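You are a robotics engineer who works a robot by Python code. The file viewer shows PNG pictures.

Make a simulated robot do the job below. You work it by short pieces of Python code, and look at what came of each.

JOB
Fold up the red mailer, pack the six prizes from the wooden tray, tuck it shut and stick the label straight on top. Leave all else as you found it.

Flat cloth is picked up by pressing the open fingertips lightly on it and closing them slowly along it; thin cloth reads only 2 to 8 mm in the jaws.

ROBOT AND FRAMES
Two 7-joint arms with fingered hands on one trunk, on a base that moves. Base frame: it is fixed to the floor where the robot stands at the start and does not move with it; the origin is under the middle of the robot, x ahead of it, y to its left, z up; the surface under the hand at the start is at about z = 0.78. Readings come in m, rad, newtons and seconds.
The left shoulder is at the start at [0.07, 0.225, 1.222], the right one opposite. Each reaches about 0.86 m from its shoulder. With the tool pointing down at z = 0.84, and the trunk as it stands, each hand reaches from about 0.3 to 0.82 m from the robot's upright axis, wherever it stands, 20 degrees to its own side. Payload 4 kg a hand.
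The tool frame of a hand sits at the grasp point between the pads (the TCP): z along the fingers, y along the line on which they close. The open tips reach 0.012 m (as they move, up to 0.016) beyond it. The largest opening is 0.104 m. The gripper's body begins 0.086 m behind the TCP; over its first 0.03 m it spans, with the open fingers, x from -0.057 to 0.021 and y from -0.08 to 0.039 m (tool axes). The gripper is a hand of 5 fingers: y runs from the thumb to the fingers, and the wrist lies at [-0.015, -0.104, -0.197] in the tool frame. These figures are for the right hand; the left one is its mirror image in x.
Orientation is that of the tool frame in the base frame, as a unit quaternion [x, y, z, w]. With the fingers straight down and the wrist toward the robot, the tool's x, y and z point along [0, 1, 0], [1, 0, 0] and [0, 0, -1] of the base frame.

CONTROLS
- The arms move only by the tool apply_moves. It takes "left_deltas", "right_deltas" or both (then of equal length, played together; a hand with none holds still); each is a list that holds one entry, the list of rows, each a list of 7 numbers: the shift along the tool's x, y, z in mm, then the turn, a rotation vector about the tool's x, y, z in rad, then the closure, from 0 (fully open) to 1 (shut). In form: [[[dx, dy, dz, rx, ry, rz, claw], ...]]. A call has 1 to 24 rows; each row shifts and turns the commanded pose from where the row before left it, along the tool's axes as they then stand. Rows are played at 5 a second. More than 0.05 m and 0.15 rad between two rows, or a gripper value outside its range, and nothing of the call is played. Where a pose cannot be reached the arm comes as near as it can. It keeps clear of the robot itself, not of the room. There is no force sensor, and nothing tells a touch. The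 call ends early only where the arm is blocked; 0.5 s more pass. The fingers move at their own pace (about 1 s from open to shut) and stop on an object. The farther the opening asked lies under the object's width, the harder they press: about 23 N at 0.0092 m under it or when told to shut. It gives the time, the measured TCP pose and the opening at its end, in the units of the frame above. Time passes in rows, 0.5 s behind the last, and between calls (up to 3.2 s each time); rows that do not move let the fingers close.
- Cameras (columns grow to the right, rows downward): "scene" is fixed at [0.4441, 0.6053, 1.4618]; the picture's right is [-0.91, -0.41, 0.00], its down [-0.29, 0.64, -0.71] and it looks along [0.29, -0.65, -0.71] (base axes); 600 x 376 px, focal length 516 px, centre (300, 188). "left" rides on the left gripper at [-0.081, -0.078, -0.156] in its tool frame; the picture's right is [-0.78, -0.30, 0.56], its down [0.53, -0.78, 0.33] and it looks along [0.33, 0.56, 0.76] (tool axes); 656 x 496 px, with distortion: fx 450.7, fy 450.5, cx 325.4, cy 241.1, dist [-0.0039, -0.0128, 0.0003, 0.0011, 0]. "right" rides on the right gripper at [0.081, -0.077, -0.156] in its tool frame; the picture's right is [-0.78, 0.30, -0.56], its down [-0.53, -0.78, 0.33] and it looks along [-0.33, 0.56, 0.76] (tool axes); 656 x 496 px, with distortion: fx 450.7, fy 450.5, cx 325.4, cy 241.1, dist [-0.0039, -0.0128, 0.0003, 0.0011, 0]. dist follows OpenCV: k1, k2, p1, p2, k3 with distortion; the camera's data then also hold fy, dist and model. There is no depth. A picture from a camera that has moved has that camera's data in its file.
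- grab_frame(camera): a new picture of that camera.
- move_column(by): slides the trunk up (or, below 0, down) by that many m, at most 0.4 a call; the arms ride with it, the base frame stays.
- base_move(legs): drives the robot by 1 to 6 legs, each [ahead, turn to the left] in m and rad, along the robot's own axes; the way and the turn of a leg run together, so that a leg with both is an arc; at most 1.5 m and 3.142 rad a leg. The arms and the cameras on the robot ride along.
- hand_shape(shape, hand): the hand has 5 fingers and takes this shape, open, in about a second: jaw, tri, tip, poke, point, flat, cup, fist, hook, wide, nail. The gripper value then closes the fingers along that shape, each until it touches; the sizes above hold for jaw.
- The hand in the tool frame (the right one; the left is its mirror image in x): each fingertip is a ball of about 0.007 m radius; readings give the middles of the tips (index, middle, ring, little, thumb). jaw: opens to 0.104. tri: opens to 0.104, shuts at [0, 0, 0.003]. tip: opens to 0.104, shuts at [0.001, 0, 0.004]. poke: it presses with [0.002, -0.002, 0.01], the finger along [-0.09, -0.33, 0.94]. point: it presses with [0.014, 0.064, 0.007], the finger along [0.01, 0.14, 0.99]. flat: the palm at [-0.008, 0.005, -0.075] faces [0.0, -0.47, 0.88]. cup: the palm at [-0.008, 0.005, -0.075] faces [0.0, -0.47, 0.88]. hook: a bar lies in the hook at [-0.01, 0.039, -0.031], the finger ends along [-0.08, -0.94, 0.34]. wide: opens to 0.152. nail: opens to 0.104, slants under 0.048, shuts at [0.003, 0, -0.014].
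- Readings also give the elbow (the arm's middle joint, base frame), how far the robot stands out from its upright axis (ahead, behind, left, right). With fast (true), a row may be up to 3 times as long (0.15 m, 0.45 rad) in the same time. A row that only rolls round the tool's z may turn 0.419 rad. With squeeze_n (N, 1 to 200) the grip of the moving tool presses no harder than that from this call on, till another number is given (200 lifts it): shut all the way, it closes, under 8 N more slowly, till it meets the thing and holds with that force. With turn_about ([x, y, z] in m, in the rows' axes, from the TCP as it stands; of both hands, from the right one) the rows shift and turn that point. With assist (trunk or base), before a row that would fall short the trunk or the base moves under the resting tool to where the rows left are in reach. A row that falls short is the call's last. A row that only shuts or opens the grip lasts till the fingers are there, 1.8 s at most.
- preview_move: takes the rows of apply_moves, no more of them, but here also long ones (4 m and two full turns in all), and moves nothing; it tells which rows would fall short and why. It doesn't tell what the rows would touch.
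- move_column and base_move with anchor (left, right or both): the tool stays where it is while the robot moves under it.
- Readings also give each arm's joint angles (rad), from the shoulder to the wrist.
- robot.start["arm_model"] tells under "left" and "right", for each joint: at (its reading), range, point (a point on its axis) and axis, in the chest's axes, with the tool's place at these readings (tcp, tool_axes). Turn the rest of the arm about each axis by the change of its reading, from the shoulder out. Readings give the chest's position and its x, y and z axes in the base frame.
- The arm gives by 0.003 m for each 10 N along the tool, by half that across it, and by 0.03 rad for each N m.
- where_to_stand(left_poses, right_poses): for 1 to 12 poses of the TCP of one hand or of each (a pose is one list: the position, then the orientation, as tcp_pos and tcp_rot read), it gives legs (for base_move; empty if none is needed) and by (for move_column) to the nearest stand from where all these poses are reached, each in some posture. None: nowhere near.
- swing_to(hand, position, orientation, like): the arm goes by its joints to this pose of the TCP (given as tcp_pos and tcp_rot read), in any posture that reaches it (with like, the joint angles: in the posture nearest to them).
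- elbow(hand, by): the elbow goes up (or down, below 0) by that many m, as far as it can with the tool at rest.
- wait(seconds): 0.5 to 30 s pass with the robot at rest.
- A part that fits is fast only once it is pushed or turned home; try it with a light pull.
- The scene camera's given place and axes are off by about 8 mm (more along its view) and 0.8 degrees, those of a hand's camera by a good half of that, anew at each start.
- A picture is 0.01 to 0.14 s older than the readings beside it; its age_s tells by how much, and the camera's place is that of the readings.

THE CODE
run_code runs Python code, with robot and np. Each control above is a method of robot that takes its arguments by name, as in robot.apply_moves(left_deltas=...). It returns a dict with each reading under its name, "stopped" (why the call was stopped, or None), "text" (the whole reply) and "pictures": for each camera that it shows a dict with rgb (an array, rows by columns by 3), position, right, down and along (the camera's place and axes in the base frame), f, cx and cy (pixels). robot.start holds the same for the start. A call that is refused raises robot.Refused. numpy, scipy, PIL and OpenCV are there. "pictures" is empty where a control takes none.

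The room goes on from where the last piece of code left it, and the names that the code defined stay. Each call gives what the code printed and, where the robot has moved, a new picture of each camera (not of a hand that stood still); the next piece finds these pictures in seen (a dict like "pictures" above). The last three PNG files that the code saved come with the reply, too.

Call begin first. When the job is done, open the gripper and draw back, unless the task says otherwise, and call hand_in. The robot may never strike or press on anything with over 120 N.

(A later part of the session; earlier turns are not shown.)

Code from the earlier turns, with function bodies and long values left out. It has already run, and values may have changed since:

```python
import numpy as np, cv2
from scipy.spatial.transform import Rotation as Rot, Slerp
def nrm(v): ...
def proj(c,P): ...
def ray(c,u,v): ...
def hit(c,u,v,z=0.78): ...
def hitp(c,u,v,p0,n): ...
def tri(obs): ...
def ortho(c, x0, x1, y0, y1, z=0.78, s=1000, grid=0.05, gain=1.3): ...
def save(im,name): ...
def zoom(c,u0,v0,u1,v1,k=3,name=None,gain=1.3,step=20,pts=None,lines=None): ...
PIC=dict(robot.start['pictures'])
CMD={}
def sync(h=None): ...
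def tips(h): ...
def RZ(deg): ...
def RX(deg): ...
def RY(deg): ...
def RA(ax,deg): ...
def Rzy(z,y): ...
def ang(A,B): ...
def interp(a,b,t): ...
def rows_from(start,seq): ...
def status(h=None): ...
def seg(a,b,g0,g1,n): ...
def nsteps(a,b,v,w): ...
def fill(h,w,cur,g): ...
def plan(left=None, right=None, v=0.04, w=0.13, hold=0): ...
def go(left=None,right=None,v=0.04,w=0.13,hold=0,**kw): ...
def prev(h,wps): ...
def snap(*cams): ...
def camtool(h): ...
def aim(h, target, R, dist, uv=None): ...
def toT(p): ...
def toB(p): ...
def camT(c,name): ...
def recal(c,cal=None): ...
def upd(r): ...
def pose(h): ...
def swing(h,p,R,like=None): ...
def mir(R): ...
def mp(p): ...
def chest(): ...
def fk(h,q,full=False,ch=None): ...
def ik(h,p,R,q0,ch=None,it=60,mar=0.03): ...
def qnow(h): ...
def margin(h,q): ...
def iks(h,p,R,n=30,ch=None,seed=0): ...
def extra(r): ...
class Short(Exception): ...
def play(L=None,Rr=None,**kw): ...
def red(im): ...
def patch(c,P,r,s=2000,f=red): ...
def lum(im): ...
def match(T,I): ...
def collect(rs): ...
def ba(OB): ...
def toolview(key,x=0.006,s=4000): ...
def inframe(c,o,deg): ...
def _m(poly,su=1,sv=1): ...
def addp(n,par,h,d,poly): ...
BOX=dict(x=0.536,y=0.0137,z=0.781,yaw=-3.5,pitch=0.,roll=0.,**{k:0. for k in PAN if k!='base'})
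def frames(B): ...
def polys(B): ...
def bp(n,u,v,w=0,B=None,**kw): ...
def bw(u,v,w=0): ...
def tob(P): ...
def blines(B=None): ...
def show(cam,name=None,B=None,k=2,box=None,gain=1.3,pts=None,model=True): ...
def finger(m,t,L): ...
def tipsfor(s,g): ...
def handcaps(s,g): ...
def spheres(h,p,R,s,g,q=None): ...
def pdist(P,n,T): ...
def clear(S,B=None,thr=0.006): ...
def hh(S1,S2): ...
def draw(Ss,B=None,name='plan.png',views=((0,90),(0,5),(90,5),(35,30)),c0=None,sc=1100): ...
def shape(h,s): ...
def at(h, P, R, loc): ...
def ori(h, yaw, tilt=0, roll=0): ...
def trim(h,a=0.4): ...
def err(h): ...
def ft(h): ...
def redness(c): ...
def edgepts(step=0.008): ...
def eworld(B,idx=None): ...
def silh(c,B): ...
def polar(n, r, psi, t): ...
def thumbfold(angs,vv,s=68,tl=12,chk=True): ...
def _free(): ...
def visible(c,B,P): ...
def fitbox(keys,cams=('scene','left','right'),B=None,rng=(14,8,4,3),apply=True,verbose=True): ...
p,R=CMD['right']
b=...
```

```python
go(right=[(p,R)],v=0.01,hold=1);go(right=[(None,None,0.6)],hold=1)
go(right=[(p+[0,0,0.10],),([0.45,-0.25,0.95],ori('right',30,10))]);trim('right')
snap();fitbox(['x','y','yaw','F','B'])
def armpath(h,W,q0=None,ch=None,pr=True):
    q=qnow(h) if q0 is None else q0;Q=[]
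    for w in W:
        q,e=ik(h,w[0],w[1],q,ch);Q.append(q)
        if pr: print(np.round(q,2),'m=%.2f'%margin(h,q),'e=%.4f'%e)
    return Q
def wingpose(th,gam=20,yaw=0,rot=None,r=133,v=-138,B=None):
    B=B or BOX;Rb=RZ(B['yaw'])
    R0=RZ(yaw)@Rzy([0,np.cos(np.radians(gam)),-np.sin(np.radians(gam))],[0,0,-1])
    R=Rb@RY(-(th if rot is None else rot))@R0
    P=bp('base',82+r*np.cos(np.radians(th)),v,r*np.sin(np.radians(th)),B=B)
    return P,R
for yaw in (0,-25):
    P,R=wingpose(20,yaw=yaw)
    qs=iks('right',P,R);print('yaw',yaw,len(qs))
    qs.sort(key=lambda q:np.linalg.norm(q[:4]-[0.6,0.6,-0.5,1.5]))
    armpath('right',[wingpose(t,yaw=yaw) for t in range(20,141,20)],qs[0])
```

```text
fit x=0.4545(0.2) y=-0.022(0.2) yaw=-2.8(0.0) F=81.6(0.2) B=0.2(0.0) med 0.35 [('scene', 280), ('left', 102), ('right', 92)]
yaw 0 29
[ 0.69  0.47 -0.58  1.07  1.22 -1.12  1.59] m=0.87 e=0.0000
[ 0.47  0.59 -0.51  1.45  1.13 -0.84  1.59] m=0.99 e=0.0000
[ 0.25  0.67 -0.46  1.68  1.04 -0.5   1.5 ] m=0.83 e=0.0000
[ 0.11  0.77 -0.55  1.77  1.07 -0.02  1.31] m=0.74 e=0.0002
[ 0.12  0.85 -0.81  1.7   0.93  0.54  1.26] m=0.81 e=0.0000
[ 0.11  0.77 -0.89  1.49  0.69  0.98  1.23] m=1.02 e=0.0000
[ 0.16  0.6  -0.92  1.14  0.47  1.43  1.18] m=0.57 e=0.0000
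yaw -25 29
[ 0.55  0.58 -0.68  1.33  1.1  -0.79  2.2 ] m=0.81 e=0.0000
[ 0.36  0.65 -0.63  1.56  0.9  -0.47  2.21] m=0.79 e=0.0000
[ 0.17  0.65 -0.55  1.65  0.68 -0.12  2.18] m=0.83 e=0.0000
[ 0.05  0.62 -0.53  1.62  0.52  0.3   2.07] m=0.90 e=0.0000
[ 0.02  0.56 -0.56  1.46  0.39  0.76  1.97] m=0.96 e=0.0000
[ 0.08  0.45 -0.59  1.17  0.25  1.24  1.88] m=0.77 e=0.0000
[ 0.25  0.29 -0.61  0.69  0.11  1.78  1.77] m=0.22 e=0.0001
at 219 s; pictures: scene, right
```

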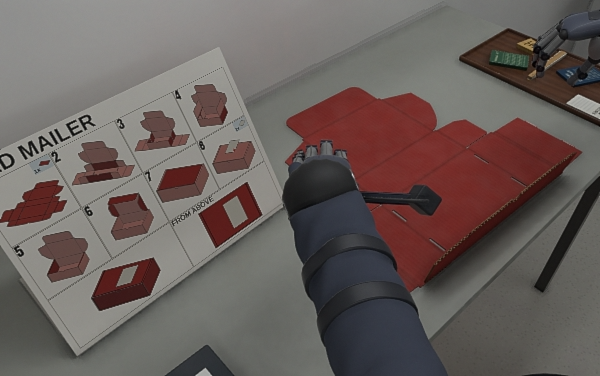

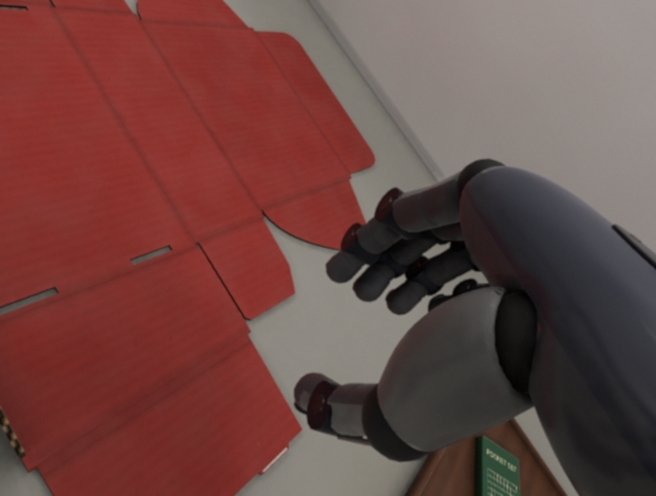

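```python
FT=[-3,23,3]  # finger pad centre at closure 0.7
def wingW(th,gam=20,lag=0,r=138,v=-140,B=None):
    P,R=wingpose(th,gam,rot=th-lag,r=r,v=v,B=B)
    n=RZ((B or BOX)['yaw'])@RY(-th)@[0,0,1]
    return at('right',P-n*0.009,R,FT),R
q=np.array([0.69,0.47,-0.58,1.07,1.22,-1.12,1.59])
H1=(bw(-5,20,0)*[1,1,0]+[0,0,0.769],ori('left',-90+BOX['yaw'],0.5))
H2=(bw(-25,195,0)*[1,1,0]+[0,0,0.769],ori('left',-90+BOX['yaw'],0.5))
for H in (H1,H2):
    ql=ik('left',*H,np.array([0.8,0.4,-1,1.3,1.3,-1.1,-0.9]));print(ql)
    SL=spheres('left',*H,'wide',0,ql[0])
    for th in (15,40,70,90,105,120,130,140):
        b={**BOX,'B':th-min(8,th*0.2),'lid':min(16,th*0.4),'wR':min(9,th*0.2)}
        w=wingW(th,lag=0);qq,e=ik('right',*w,q);S=spheres('right',*w,'jaw',0.7,qq)
        print(th,hh(S,SL),'R',[x for x in clear(S,b) if x[1] not in('f0','f1','f2') or x[0]=='table'],'L',[x for x in clear(SL,b) if x[0] not in('table','base','IL','SL')])
draw([S,SL],b)
```

```text
(array([ 0.6661,  0.4191, -1.0781,  1.5335,  1.233 , -1.0727, -0.8252]), np.float64(1.4738788693364856e-06))
15 (159, 'f3', 'f3') R [('wR', 'f3', 0)] L []
40 (149, 'f3', 'f3') R [('wR', 'f3', -1)] L []
70 (133, 'th', 'f3') R [('wR', 'f3', -1)] L []
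90 (111, 'th', 'f1') R [('wR', 'f3', -1)] L []
105 (94, 'th', 'f1') R [('wR', 'f3', -1)] L [('wL', 'fore', -36), ('lid', 'fore', -33), ('wL', 'wrist', -26), ('lid', 'wrist', -23), ('tuck', 'fore', -5), ('tuck', 'wrist', 5)]
120 (80, 'th', 'f1') R [('table', 'fore', -31), ('table', 'wrist', -21), ('eFR', 'wrist', -2), ('wR', 'f3', -1), ('IR', 'wrist', 4)] L [('wL', 'fore', -43), ('lid', 'wrist', -36), ('wL', 'wrist', -22), ('lid', 'fore', -17), ('lid', 'palm', -12), ('B', 'palm', -1), ('lid', 'cam', -1), ('lid', 'f3', 2), ('wL', 'cam', 2), ('tuck', 'fore', 3), ('B', 'f3', 4)]
130 (76, 'th', 'f1') R [('table', 'fore', -70), ('table', 'wrist', -59), ('IR', 'wrist', -17), ('rR', 'wrist', -8), ('eFR', 'wrist', -5), ('SR', 'wrist', -3), ('wR', 'f3', -1)] L [('lid', 'wrist', -26), ('wL', 'fore', -15), ('lid', 'palm', -14), ('lid', 'f3', -10), ('lid', 'cam', -10), ('tuck', 'cam', -9), ('B', 'f3', -8), ('wL', 'cam', -8), ('B', 'palm', -6), ('wL', 'wrist', -3), ('lid', 'f2', 1)]
140 (73, 'th', 'f0') R [('table', 'fore', -107), ('table', 'wrist', -97), ('IR', 'wrist', -35), ('rR', 'wrist', -19), ('IR', 'palm', -14), ('SR', 'wrist', -12), ('table', 'palm', -12), ('eFR', 'wrist', -3), ('rR', 'palm', -1), ('wR', 'f3', -1), ('eFR', 'th', 1)] L [('lid', 'palm', -15), ('lid', 'th', -14), ('lid', 'cam', -14), ('wL', 'cam', -12), ('tuck', 'cam', -11), ('lid', 'f2', -10), ('B', 'f3', -9), ('B', 'f2', -5), ('lid', 'wrist', -4), ('lid', 'f1', -4), ('B', 'palm', -2), ('lid', 'f3', 0)]
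(array([ 0.5382,  0.8105, -0.9193,  1.635 ,  1.5148, -1.0962, -1.1586]), np.float64(3.6639884451594644e-05))
15 (300, 'th', 'f3') R [('wR', 'f3', 0)] L []
40 (288, 'th', 'f3') R [('wR', 'f3', -1)] L []
70 (271, 'th', 'f3') R [('wR', 'f3', -1)] L []
90 (255, 'th', 'f1') R [('wR', 'f3', -1)] L []
105 (245, 'th', 'f1') R [('wR', 'f3', -1)] L []
120 (237, 'th', 'f1') R [('table', 'fore', -31), ('table', 'wrist', -21), ('eFR', 'wrist', -2), ('wR', 'f3', -1), ('IR', 'wrist', 4)] L []
130 (232, 'th', 'f1') R [('table', 'fore', -70), ('table', 'wrist', -59), ('IR', 'wrist', -17), ('rR', 'wrist', -8), ('eFR', 'wrist', -5), ('SR', 'wrist', -3), ('wR', 'f3', -1)] L []
140 (228, 'th', 'f1') R [('table', 'fore', -107), ('table', 'wrist', -97), ('IR', 'wrist', -35), ('rR', 'wrist', -19), ('IR', 'palm', -14), ('SR', 'wrist', -12), ('table', 'palm', -12), ('eFR', 'wrist', -3), ('rR', 'palm', -1), ('wR', 'f3', -1), ('eFR', 'th', 1)] L [('wL', 'palm', -4), ('wL', 'f2', 0), ('eBL', 'f3', 3)]
at 219 s; pictures: plan.png
```

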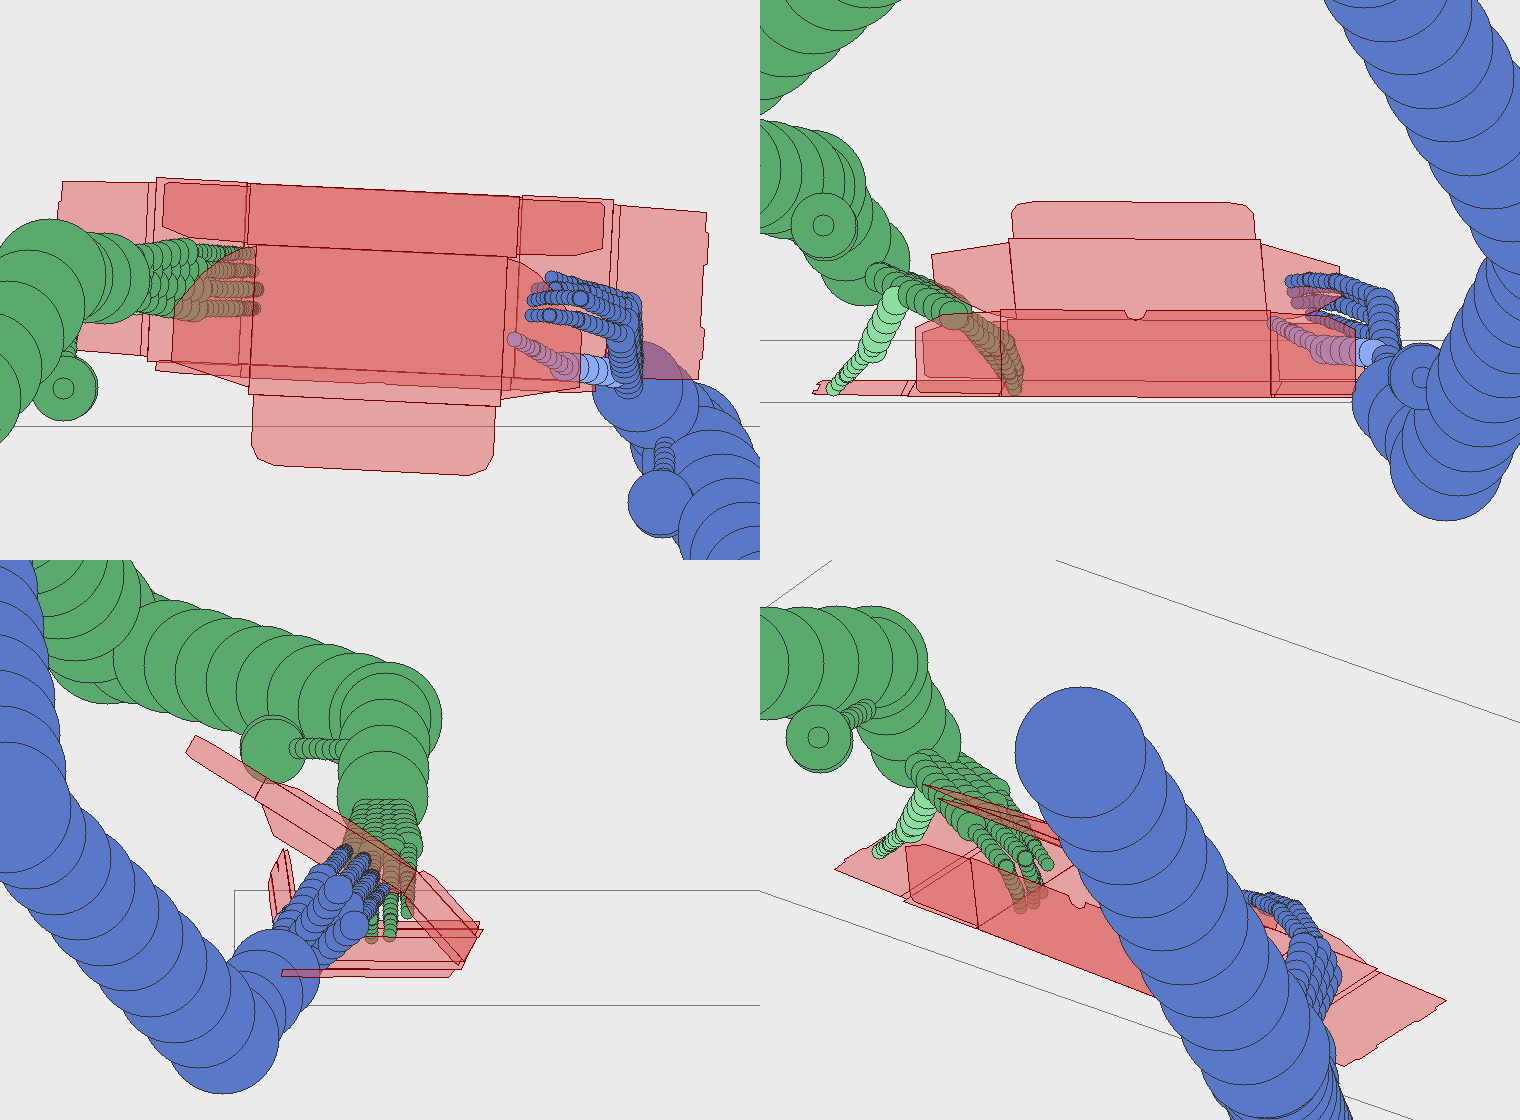

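```python
lib11 = r'''
def rigid(Bx,R,c,t):
    # box state after turning it by R about c and shifting by t
    R0,o=frames(Bx)['base'];R1=R@R0;o1=R@(o-c)+c+t;y,p,r=Rot.from_matrix(R1).as_euler('ZYX',degrees=True)
    return {**Bx,'x':o1[0],'y':o1[1],'z':o1[2],'yaw':y,'pitch':p,'roll':r}
'''
open('lib11.py','w').write(lib11); exec(lib11)
BOX['B']=0
go(right=[([0.55,-0.33,0.97],ori('right',10,0))])
shape('left','jaw')
Rl=ori('left',BOX['yaw'],4);pl=bp('F',-82-32,-8,-1)
go(left=[(pl+[0,0.05,0.11],Rl,0.65),(pl+[0,0,0.09],)],hold=1);trim('left');go(left=[(pl,)],v=0.015,hold=1)
go(left=[(None,None,1.0)],hold=3,squeeze_n=18);status('left')
B_flat=dict(BOX)
Rt=RZ(BOX['yaw'])@RX(-7)@RY(11)@RZ(-BOX['yaw'])
go(left=[(pl+[0.003,0,0.05],RZ(BOX['yaw'])@RY(7)@RZ(-BOX['yaw'])@Rl),(pl+[0.010,0,0.085],Rt@Rl)],v=0.012,hold=2);status('left')
snap();b=rigid(BOX,RZ(BOX['yaw'])@RX(-7)@RY(12)@RZ(-BOX['yaw']),pl,np.array([0.01,0,0.085]));b.update(B=2,lid=2)
b=fitbox(['x','y','z','yaw','pitch','roll','F','B','lid'],B=b,rng=(25,20,12,6,3),apply=False);show('right',B=b);show('scene',k=3,B=b)
print(bp('wR',220,-150,B=b),bp('wR',293,-186,B=b),bp('wR',234,-186,B=b))
```

```text
left p=[ 0.3643 -0.0244  0.8122] gap=0.0002 q=[ 0.36  0.26 -1.28  2.07 -0.26 -1.69  1.2 ] err(mm)=[-2.2  1.4 -0.3] ang=0.005
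left p=[ 0.3761 -0.0246  0.8989] gap=0.0002 q=[ 0.48  0.2  -1.02  2.2   0.14 -1.89  1.11] err(mm)=[-0.4  1.2  1.4] ang=0.003
fit x=0.4523(0.2) y=-0.0186(0.2) z=0.847(0.6) yaw=3.3(0.1) pitch=9.8(0.2) roll=-4.4(0.1) F=85.8(0.3) B=-0.8(0.6) lid=3.0(0.7) med 0.33 [('scene', 203), ('left', 84), ('right', 42)]
[ 0.6795 -0.155   0.8221] [ 0.7543 -0.1864  0.8153] [ 0.696 -0.19   0.823]
at 230 s; pictures: scene, right, left, v_right.png, v_scene.png
```

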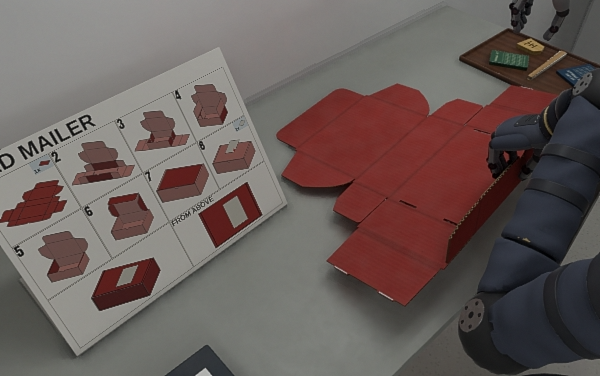

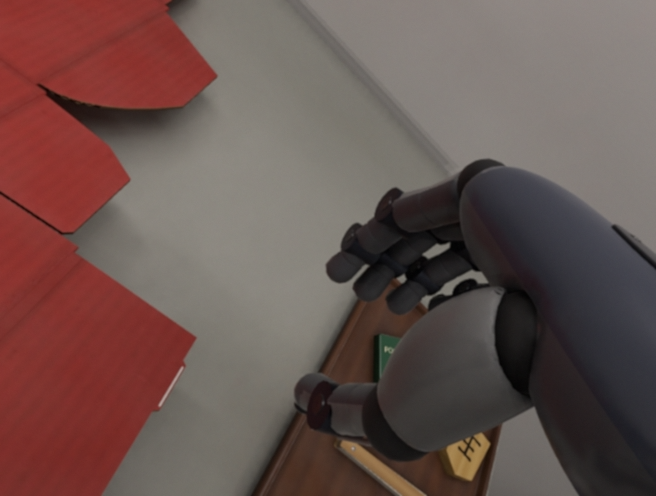

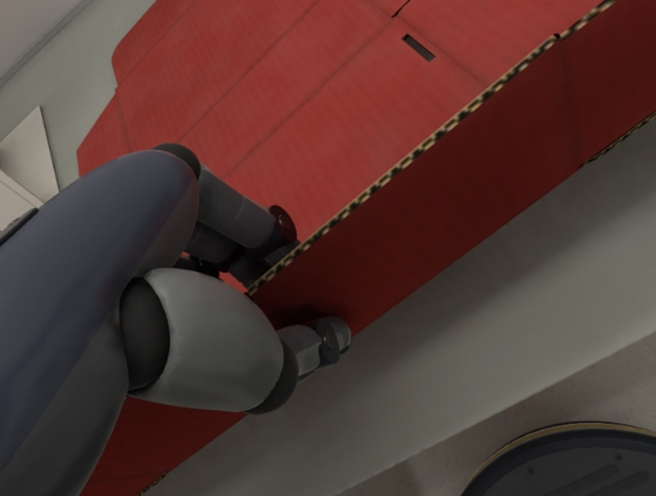

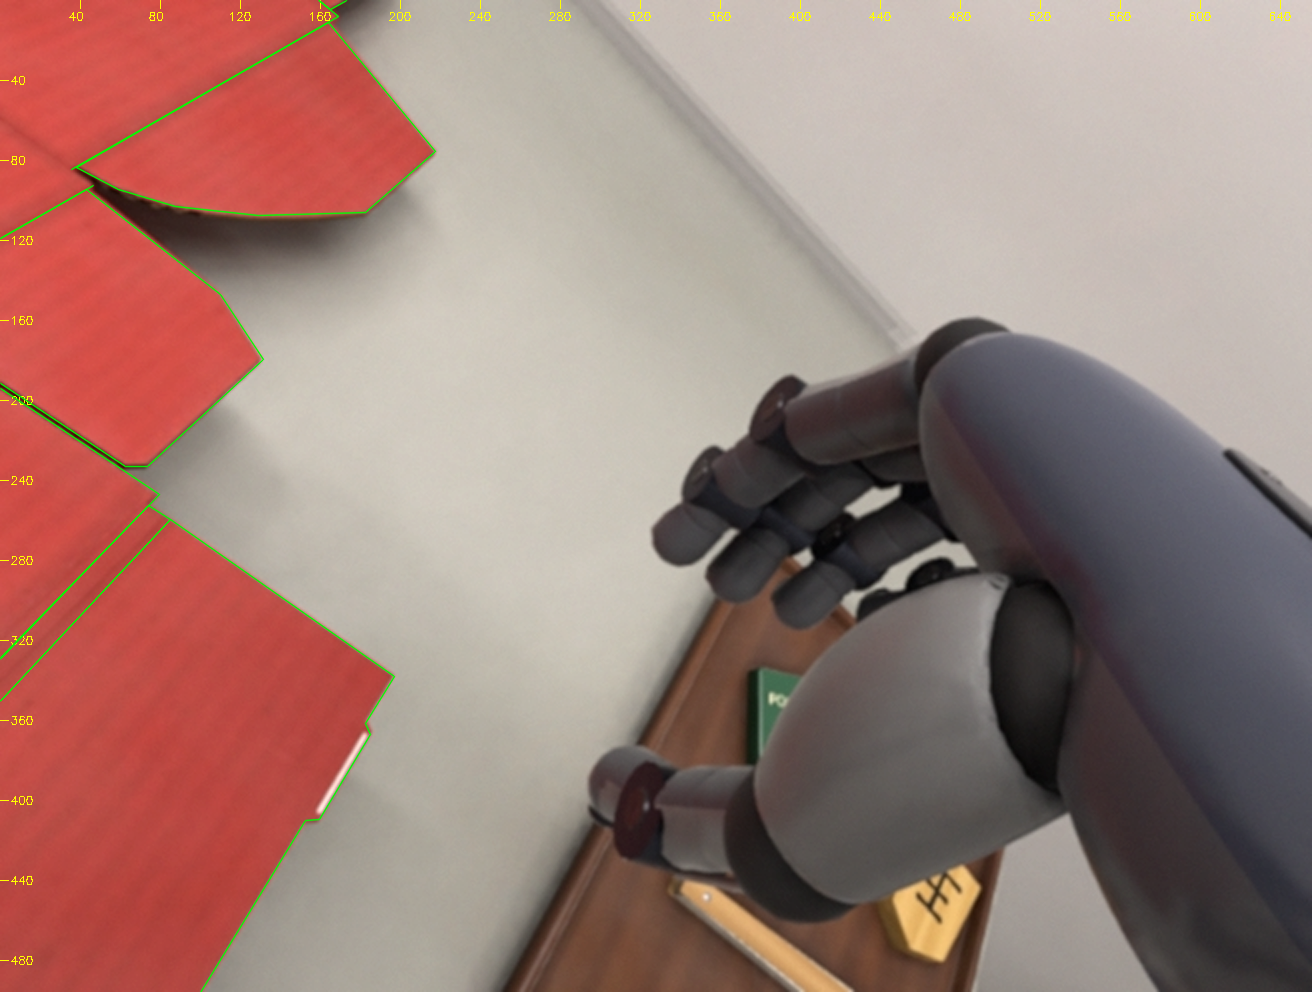

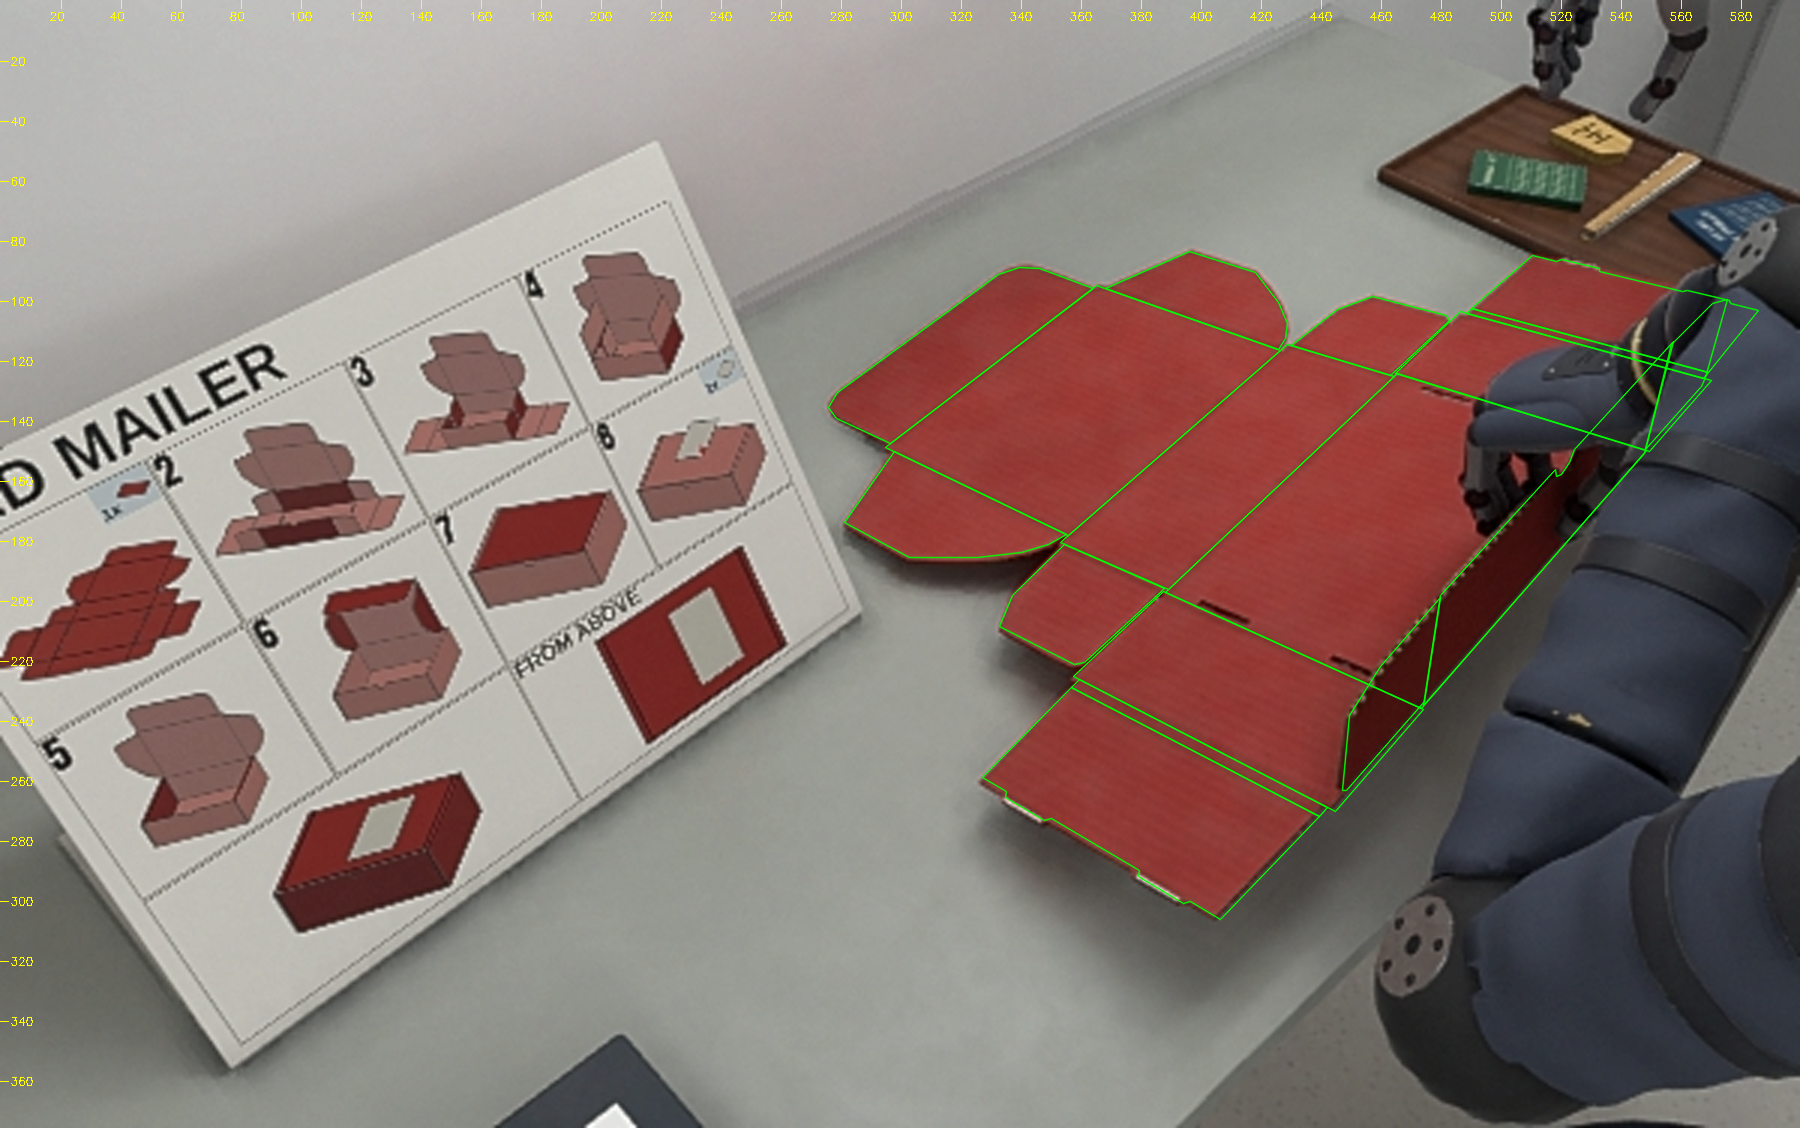

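```python
go(left=[(CMD['left'][0]+[0.002,0,0.02],RZ(-3)@CMD['left'][1])],v=0.01,hold=1);snap()
b=fitbox(['x','y','z','yaw','pitch','roll','F','B','lid'],B={**b,'z':b['z']+0.017,'pitch':b['pitch']+2.4,'yaw':b['yaw']-2},rng=(20,12,6,3),apply=False)
Pw=bp('wR',222,-140,B=b);print(Pw,bp('wR',234,-186,B=b))
R0=RZ(b['yaw'])@Rzy([0,np.cos(np.radians(20)),-np.sin(np.radians(20))],[0,0,-1])
p_in=at('right',Pw*[1,1,0]+[0,0,0.806],R0,FT)
for dy in (-0.08,-0.05,-0.025,0):
    S=spheres('right',p_in+[0,dy,0],R0,'jaw',0.7);print(dy,clear(S,b,thr=0.012))
q0=np.array([0.69,0.47,-0.58,1.07,1.22,-1.12,1.59])
p_up=p_in+[0,-0.09,0.15]
print(ik('right',p_up,R0,q0),ik('right',p_in,R0,q0),qnow('right'))
print(prev('right',[(p_up,R0),(p_in+[0,-0.08,0],),(p_in,)]))
```

```text
fit x=0.4517(0.2) y=-0.017(0.2) z=0.863(0.6) yaw=3.1(0.1) pitch=12.8(0.2) roll=-1.8(0.1) F=86.0(0.3) B=-1.0(0.6) lid=3.5(0.6) med 0.26 [('scene', 184), ('left', 86), ('right', 42)]
[ 0.6765 -0.145   0.8191] [ 0.691  -0.1903  0.8184]
-0.08 [('table', 'f1', 10)]
-0.05 [('wR', 'f0', 6), ('table', 'f1', 10)]
-0.025 [('wR', 'f0', 4), ('wR', 'f1', 8), ('wR', 'f2', 9), ('table', 'f1', 10)]
0 [('wR', 'f0', -2), ('wR', 'f1', 7), ('wR', 'f2', 8), ('wR', 'f3', 9), ('table', 'f1', 10)]
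(array([ 1.2336,  0.403 , -0.6512,  0.5328,  1.3211, -1.7   ,  1.5165]), np.float64(0.00010647188655062256)) (array([ 1.1179,  0.1666, -0.6908,  0.2471,  1.2874, -1.3807,  1.3699]), np.float64(0.04208619821092064)) [ 0.696  1.077 -0.628  1.887  0.995 -1.21   0.421]
right hand would fall short: row 2, 3 (row 2: joint 4 at its end (1 is at the shoulder); short by 0.066 m and 0.0 rad; the last pose is in reach with the trunk moved by -0.05 m; with assist the robot looks for a place from which the rows are in reach)
right fingertips at the last pose, as now bent (base frame): [[0.604, -0.329, 0.801], [0.588, -0.323, 0.802], [0.571, -0.321, 0.801], [0.554, -0.327, 0.805], [0.605, -0.31, 0.855]]
at 231 s; pictures: scene, left
```

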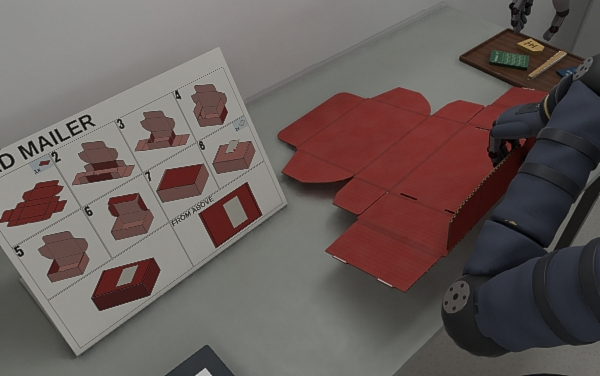

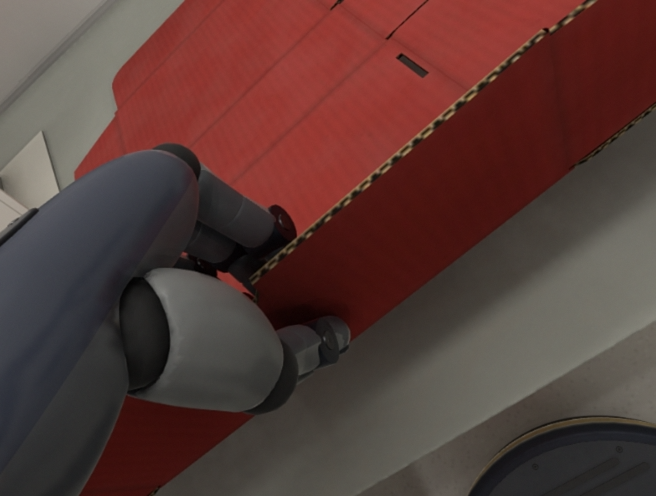

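```python
print(chest()[0])
for gam in (20,30):
  for yaw in (0,-15,-30):
    for rot in (0,10,20):
        R=RZ(b['yaw'])@RY(-rot)@RZ(yaw)@Rzy([0,np.cos(np.radians(gam)),-np.sin(np.radians(gam))],[0,0,-1])
        p=at('right',Pw*[1,1,0]+[0,0,0.801],R,FT);q,e=ik('right',p,R,q0);d=nrm(R[:,2]*[1,1,0])
        o=[]
        for k in (0.07,0.04,0):
            o+=clear(spheres('right',p-d*k,R,'jaw',0.7,q),b,thr=0.005)
        print(gam,yaw,rot,'e=%.3f q4=%.2f'%(e,q[3]),sorted(o,key=lambda x:x[2])[:4])
```

```text
[-0.0001 -0.0012  1.2214]
20 0 0 e=0.028 q4=0.32 [('wR', 'f0', 2)]
20 0 10 e=0.000 q4=0.61 [('wR', 'f0', 1), ('table', 'f1', 4), ('table', 'f1', 4), ('table', 'f1', 4)]
20 0 20 e=0.000 q4=0.86 [('wR', 'f0', 1), ('table', 'f1', 3), ('table', 'f3', 3), ('table', 'f1', 3)]
20 -15 0 e=0.000 q4=0.70 [('eBR', 'palm', 4)]
20 -15 10 e=0.000 q4=0.93 [('eBR', 'palm', 1), ('table', 'f1', 2), ('table', 'f1', 2), ('table', 'f1', 2)]
20 -15 20 e=0.000 q4=1.07 [('table', 'f1', -1), ('table', 'f1', -1), ('eBR', 'palm', -1), ('table', 'f1', -1)]
20 -30 0 e=0.000 q4=0.99 [('eBR', 'palm', -12), ('eBR', 'f3', -7)]
20 -30 10 e=0.000 q4=1.14 [('eBR', 'palm', -12), ('table', 'f1', 0), ('table', 'f1', 0), ('table', 'f1', 0)]
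20 -30 20 e=0.000 q4=1.22 [('eBR', 'palm', -12), ('IR', 'palm', -9), ('IR', 'wrist', -5), ('table', 'f1', -4)]
30 0 0 e=0.000 q4=0.31 [('wR', 'f0', -6)]
30 0 10 e=0.000 q4=0.79 [('wR', 'f0', -5)]
30 0 20 e=0.000 q4=1.02 [('wR', 'f0', -6)]
30 -15 0 e=0.000 q4=0.74 [('wR', 'f0', 0), ('eBR', 'f3', 3)]
30 -15 10 e=0.000 q4=0.99 [('eBR', 'palm', -3), ('eBR', 'f3', 0), ('wR', 'f0', 1)]
30 -15 20 e=0.000 q4=1.16 [('eBR', 'palm', -10), ('wR', 'f0', 2), ('eBR', 'f3', 3), ('table', 'f3', 5)]
30 -30 0 e=0.000 q4=0.95 [('eBR', 'f3', -8), ('eBR', 'f3', -4), ('eBR', 'palm', -1), ('eBR', 'f2', 1)]
30 -30 10 e=0.000 q4=1.15 [('eBR', 'palm', -12), ('eBR', 'f3', -7), ('eBR', 'f2', 1)]
30 -30 20 e=0.000 q4=1.27 [('eBR', 'palm', -13), ('IR', 'palm', -8), ('table', 'f1', 3), ('table', 'f1', 3)]
at 231 s; pictures: none, as the robot has not moved
```

```python
gam,yw,rot=22,-12,3
R0=RZ(b['yaw'])@RY(-rot)@RZ(yw)@Rzy([0,np.cos(np.radians(gam)),-np.sin(np.radians(gam))],[0,0,-1])
Pw=bp('wR',226,-142,B=b)
p_in=at('right',Pw*[1,1,0]+[0,0,0.802],R0,FT);d=nrm([0.05,1,0])
p_up=p_in-d*0.08+[0,0,0.17]
qq,e=ik('right',p_up,R0,np.array([0.8,0.55,-0.7,1.1,1.2,-1.3,1.9]));print(qq,e)
go(right=[([0.58,-0.28,1.0],None,0.7)])
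r=swing('right',p_up,R0,like=qq);status('right')
print(prev('right',[(p_in-d*0.08,R0),(p_in,)]).split('\n')[0])
go(right=[(p_in-d*0.08+[0,0,0.03],R0,0.7)],v=0.025);trim('right');go(right=[(p_in-d*0.075,)],v=0.01,hold=1);status('right');print(tips('right'))
snap();b=fitbox(['x','y','z','yaw','pitch','roll','F','B','lid'],B=b,apply=False);show('right',B=b);
```

```text
[ 1.0819  0.5369 -0.6338  0.9771  1.3442 -1.5944  1.9167] 2.3412680518005732e-05
right p=[ 0.6801 -0.2213  0.9954] gap=0.0293 q=[ 1.09  0.54 -0.64  0.97  1.35 -1.59  1.92] err(mm)=[0. 0. 0.] ang=0.000
every row is in reach
right p=[ 0.6792 -0.2161  0.8231] gap=0.0293 q=[ 0.94  0.39 -0.64  0.61  1.29 -1.32  1.6 ] err(mm)=[-0.3  0.3 -1.5] ang=0.005
[[ 0.6851 -0.2222  0.8007]
 [ 0.6686 -0.2195  0.7995]
 [ 0.6518 -0.2202  0.8006]
 [ 0.6358 -0.2301  0.8008]
 [ 0.6797 -0.2042  0.8439]]
fit x=0.45(0.4) y=-0.0124(0.7) z=0.8645(0.8) yaw=2.6(0.1) pitch=14.1(0.3) roll=-0.4(0.1) F=84.4(0.5) B=-0.2(0.9) lid=3.9(0.9) med 0.23 [('scene', 166), ('left', 98), ('right', 9)]
at 237 s; pictures: scene, right, v_right.png
```

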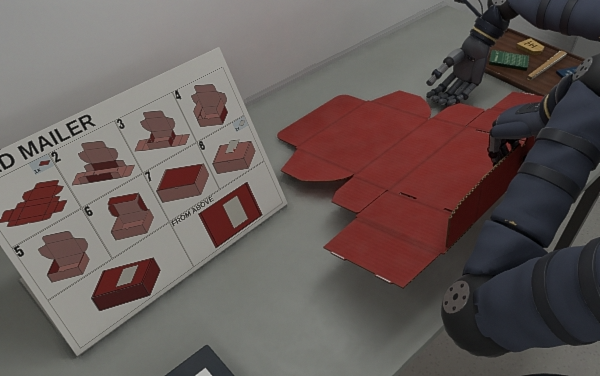

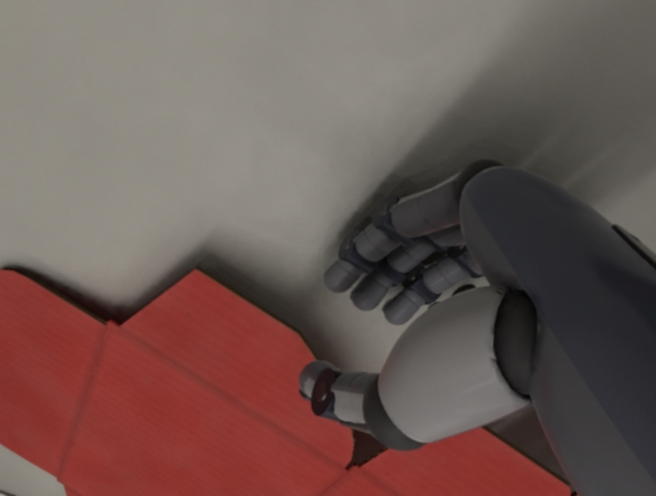

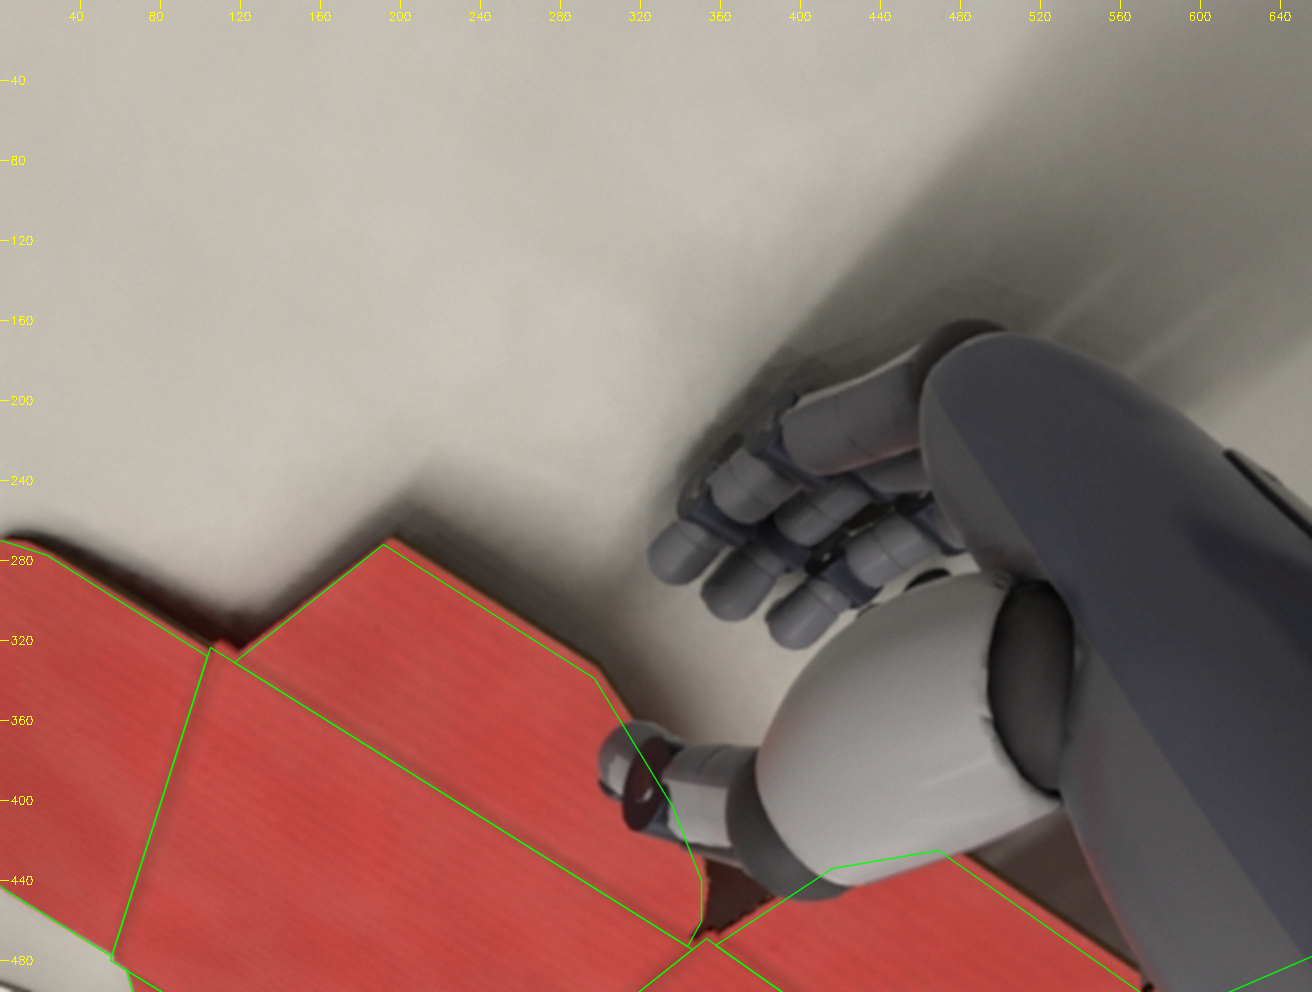

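```python
print(bp('wR',226,-142,B=b),bp('wR',234,-186,B=b))
go(left=[(CMD['left'][0]+[0.0,0,0.008],RX(-5)@CMD['left'][1])],v=0.01,w=0.05)
go(right=[(p_in+[0,0.003,0.0],)],v=0.015,hold=0);status();print(tips('right'))
snap();b=fitbox(['x','y','z','yaw','pitch','roll','F','B','lid'],B={**b,'roll':-3,'z':b['z']+0.007},apply=False);show('right',B=b);print(bp('wR',226,-142,B=b))
```

```text
[ 0.6764 -0.1442  0.814 ] [ 0.6863 -0.1878  0.8128]
left p=[ 0.3784 -0.0241  0.9261] gap=0.0001 q=[ 0.53  0.26 -0.98  2.26  0.28 -1.84  1.14] err(mm)=[-0.1  1.7  0.6] ang=0.004
right p=[ 0.6831 -0.1385  0.8245] gap=0.0293 q=[ 0.93  0.31 -0.71  0.7   1.26 -1.25  1.76] err(mm)=[-0.1  0.1 -0.1] ang=0.005
[[ 0.689  -0.1446  0.8021]
 [ 0.6725 -0.1419  0.8009]
 [ 0.6557 -0.1426  0.802 ]
 [ 0.6397 -0.1525  0.8022]
 [ 0.6836 -0.1266  0.8453]]
fit x=0.4499(0.2) y=-0.0134(0.6) z=0.8739(0.6) yaw=2.7(0.1) pitch=14.6(0.3) roll=-4.3(0.1) F=83.3(0.4) B=-0.6(0.9) lid=4.7(0.8) med 0.35 [('scene', 170), ('left', 97), ('right', 22)]
[ 0.6784 -0.1442  0.8306]
at 239 s; pictures: scene, right, left, v_right.png
```

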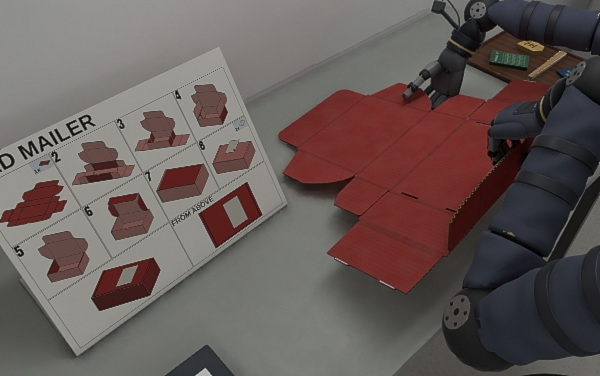

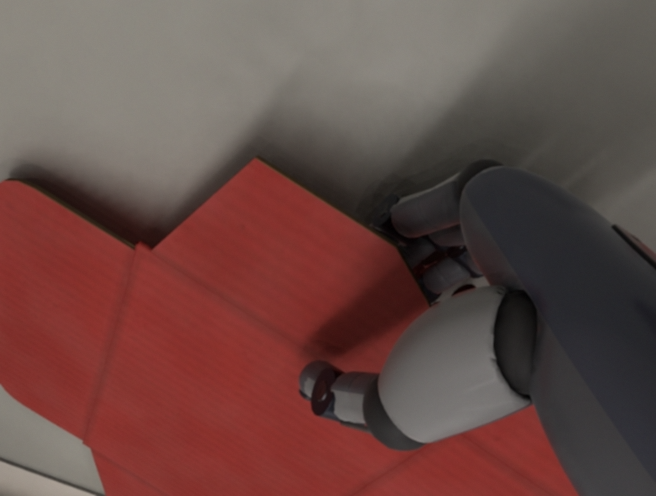

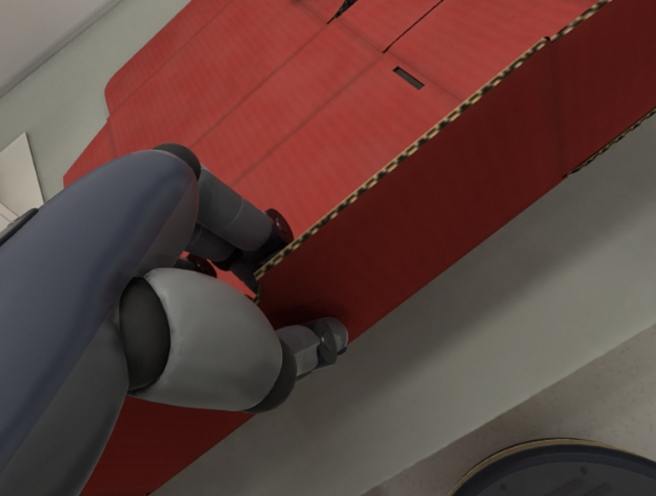

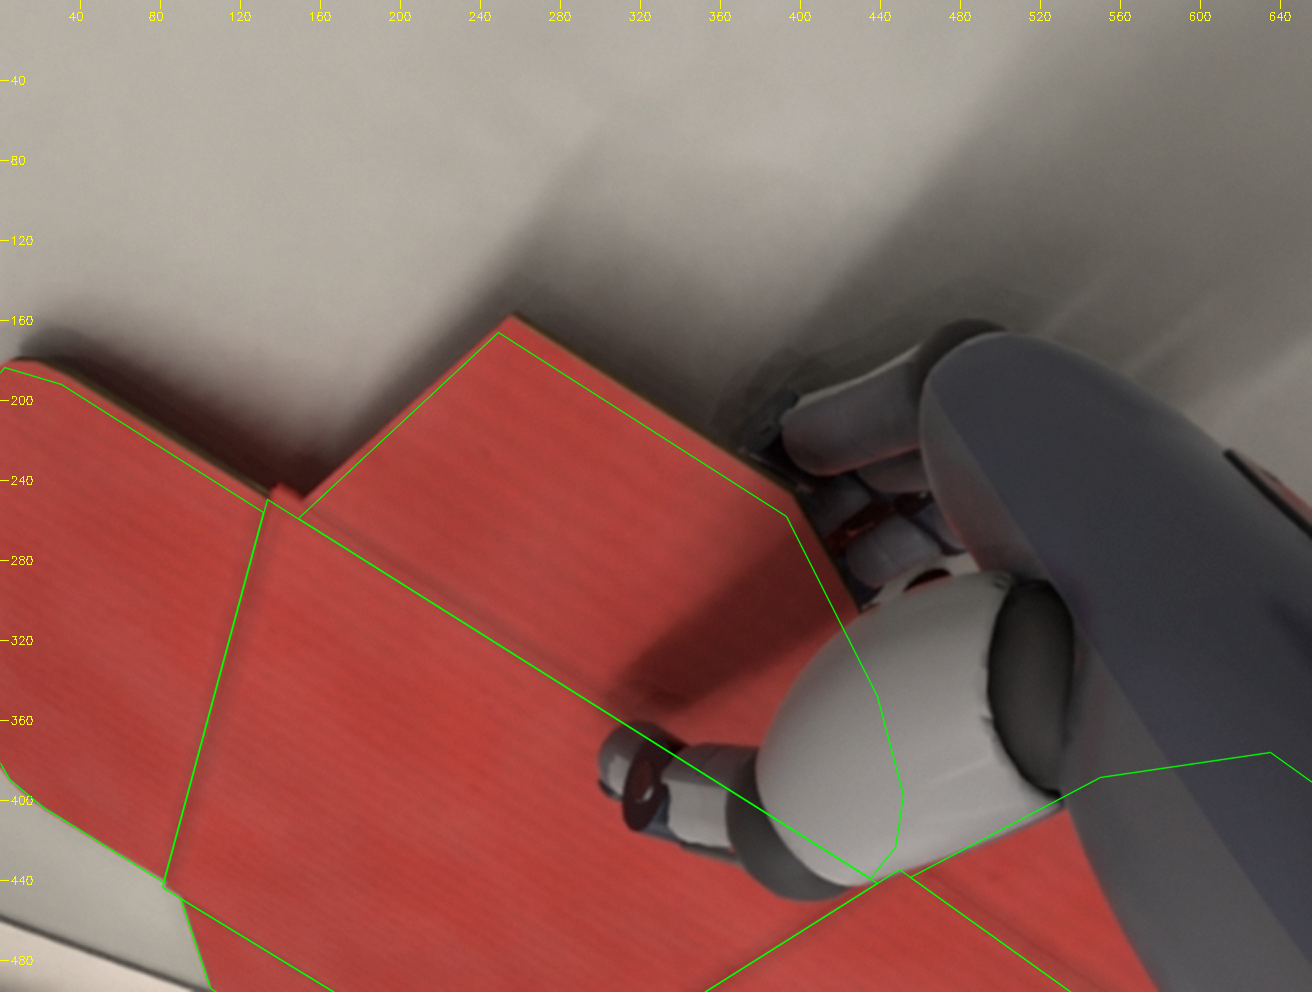

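```python
def R_w(rot,gam=18,yw=-8,by=0): return RZ(by)@RY(-rot)@RZ(yw)@Rzy([0,np.cos(np.radians(gam)),-np.sin(np.radians(gam))],[0,0,-1])
Pf=np.array([0.680,-0.148,0.810])
go(right=[(at('right',Pf,R_w(8,20,-10),FT),R_w(8,20,-10))],left=[(pl+[0,0,0.04],ori('left',-3,0))],v=0.012,w=0.06)
go(left=[(pl+[-0.001,0,0.001],ori('left',-2,9))],v=0.008,w=0.06,hold=1)
go(left=[(None,None,0.6)],hold=1);go(left=[(pl+[0,0,0.10],)],v=0.02);trim('left')
snap();b=fitbox(['x','y','z','yaw','pitch','roll','F','B','lid'],B={**B_flat,'pitch':-7,'z':0.79,'yaw':0},rng=(25,14,8,4,3),apply=False);show('scene',k=3,B=b);show('right',B=b);
```

```text
fit x=0.4488(0.4) y=-0.0125(0.4) z=0.7935(0.7) yaw=2.0(0.1) pitch=-5.1(0.3) roll=-1.9(0.1) F=85.6(0.4) B=-3.7(1.0) lid=5.5(1.0) med 0.31 [('scene', 199), ('left', 137), ('right', 18)]
at 246 s; pictures: scene, right, left, v_scene.png, v_right.png
```

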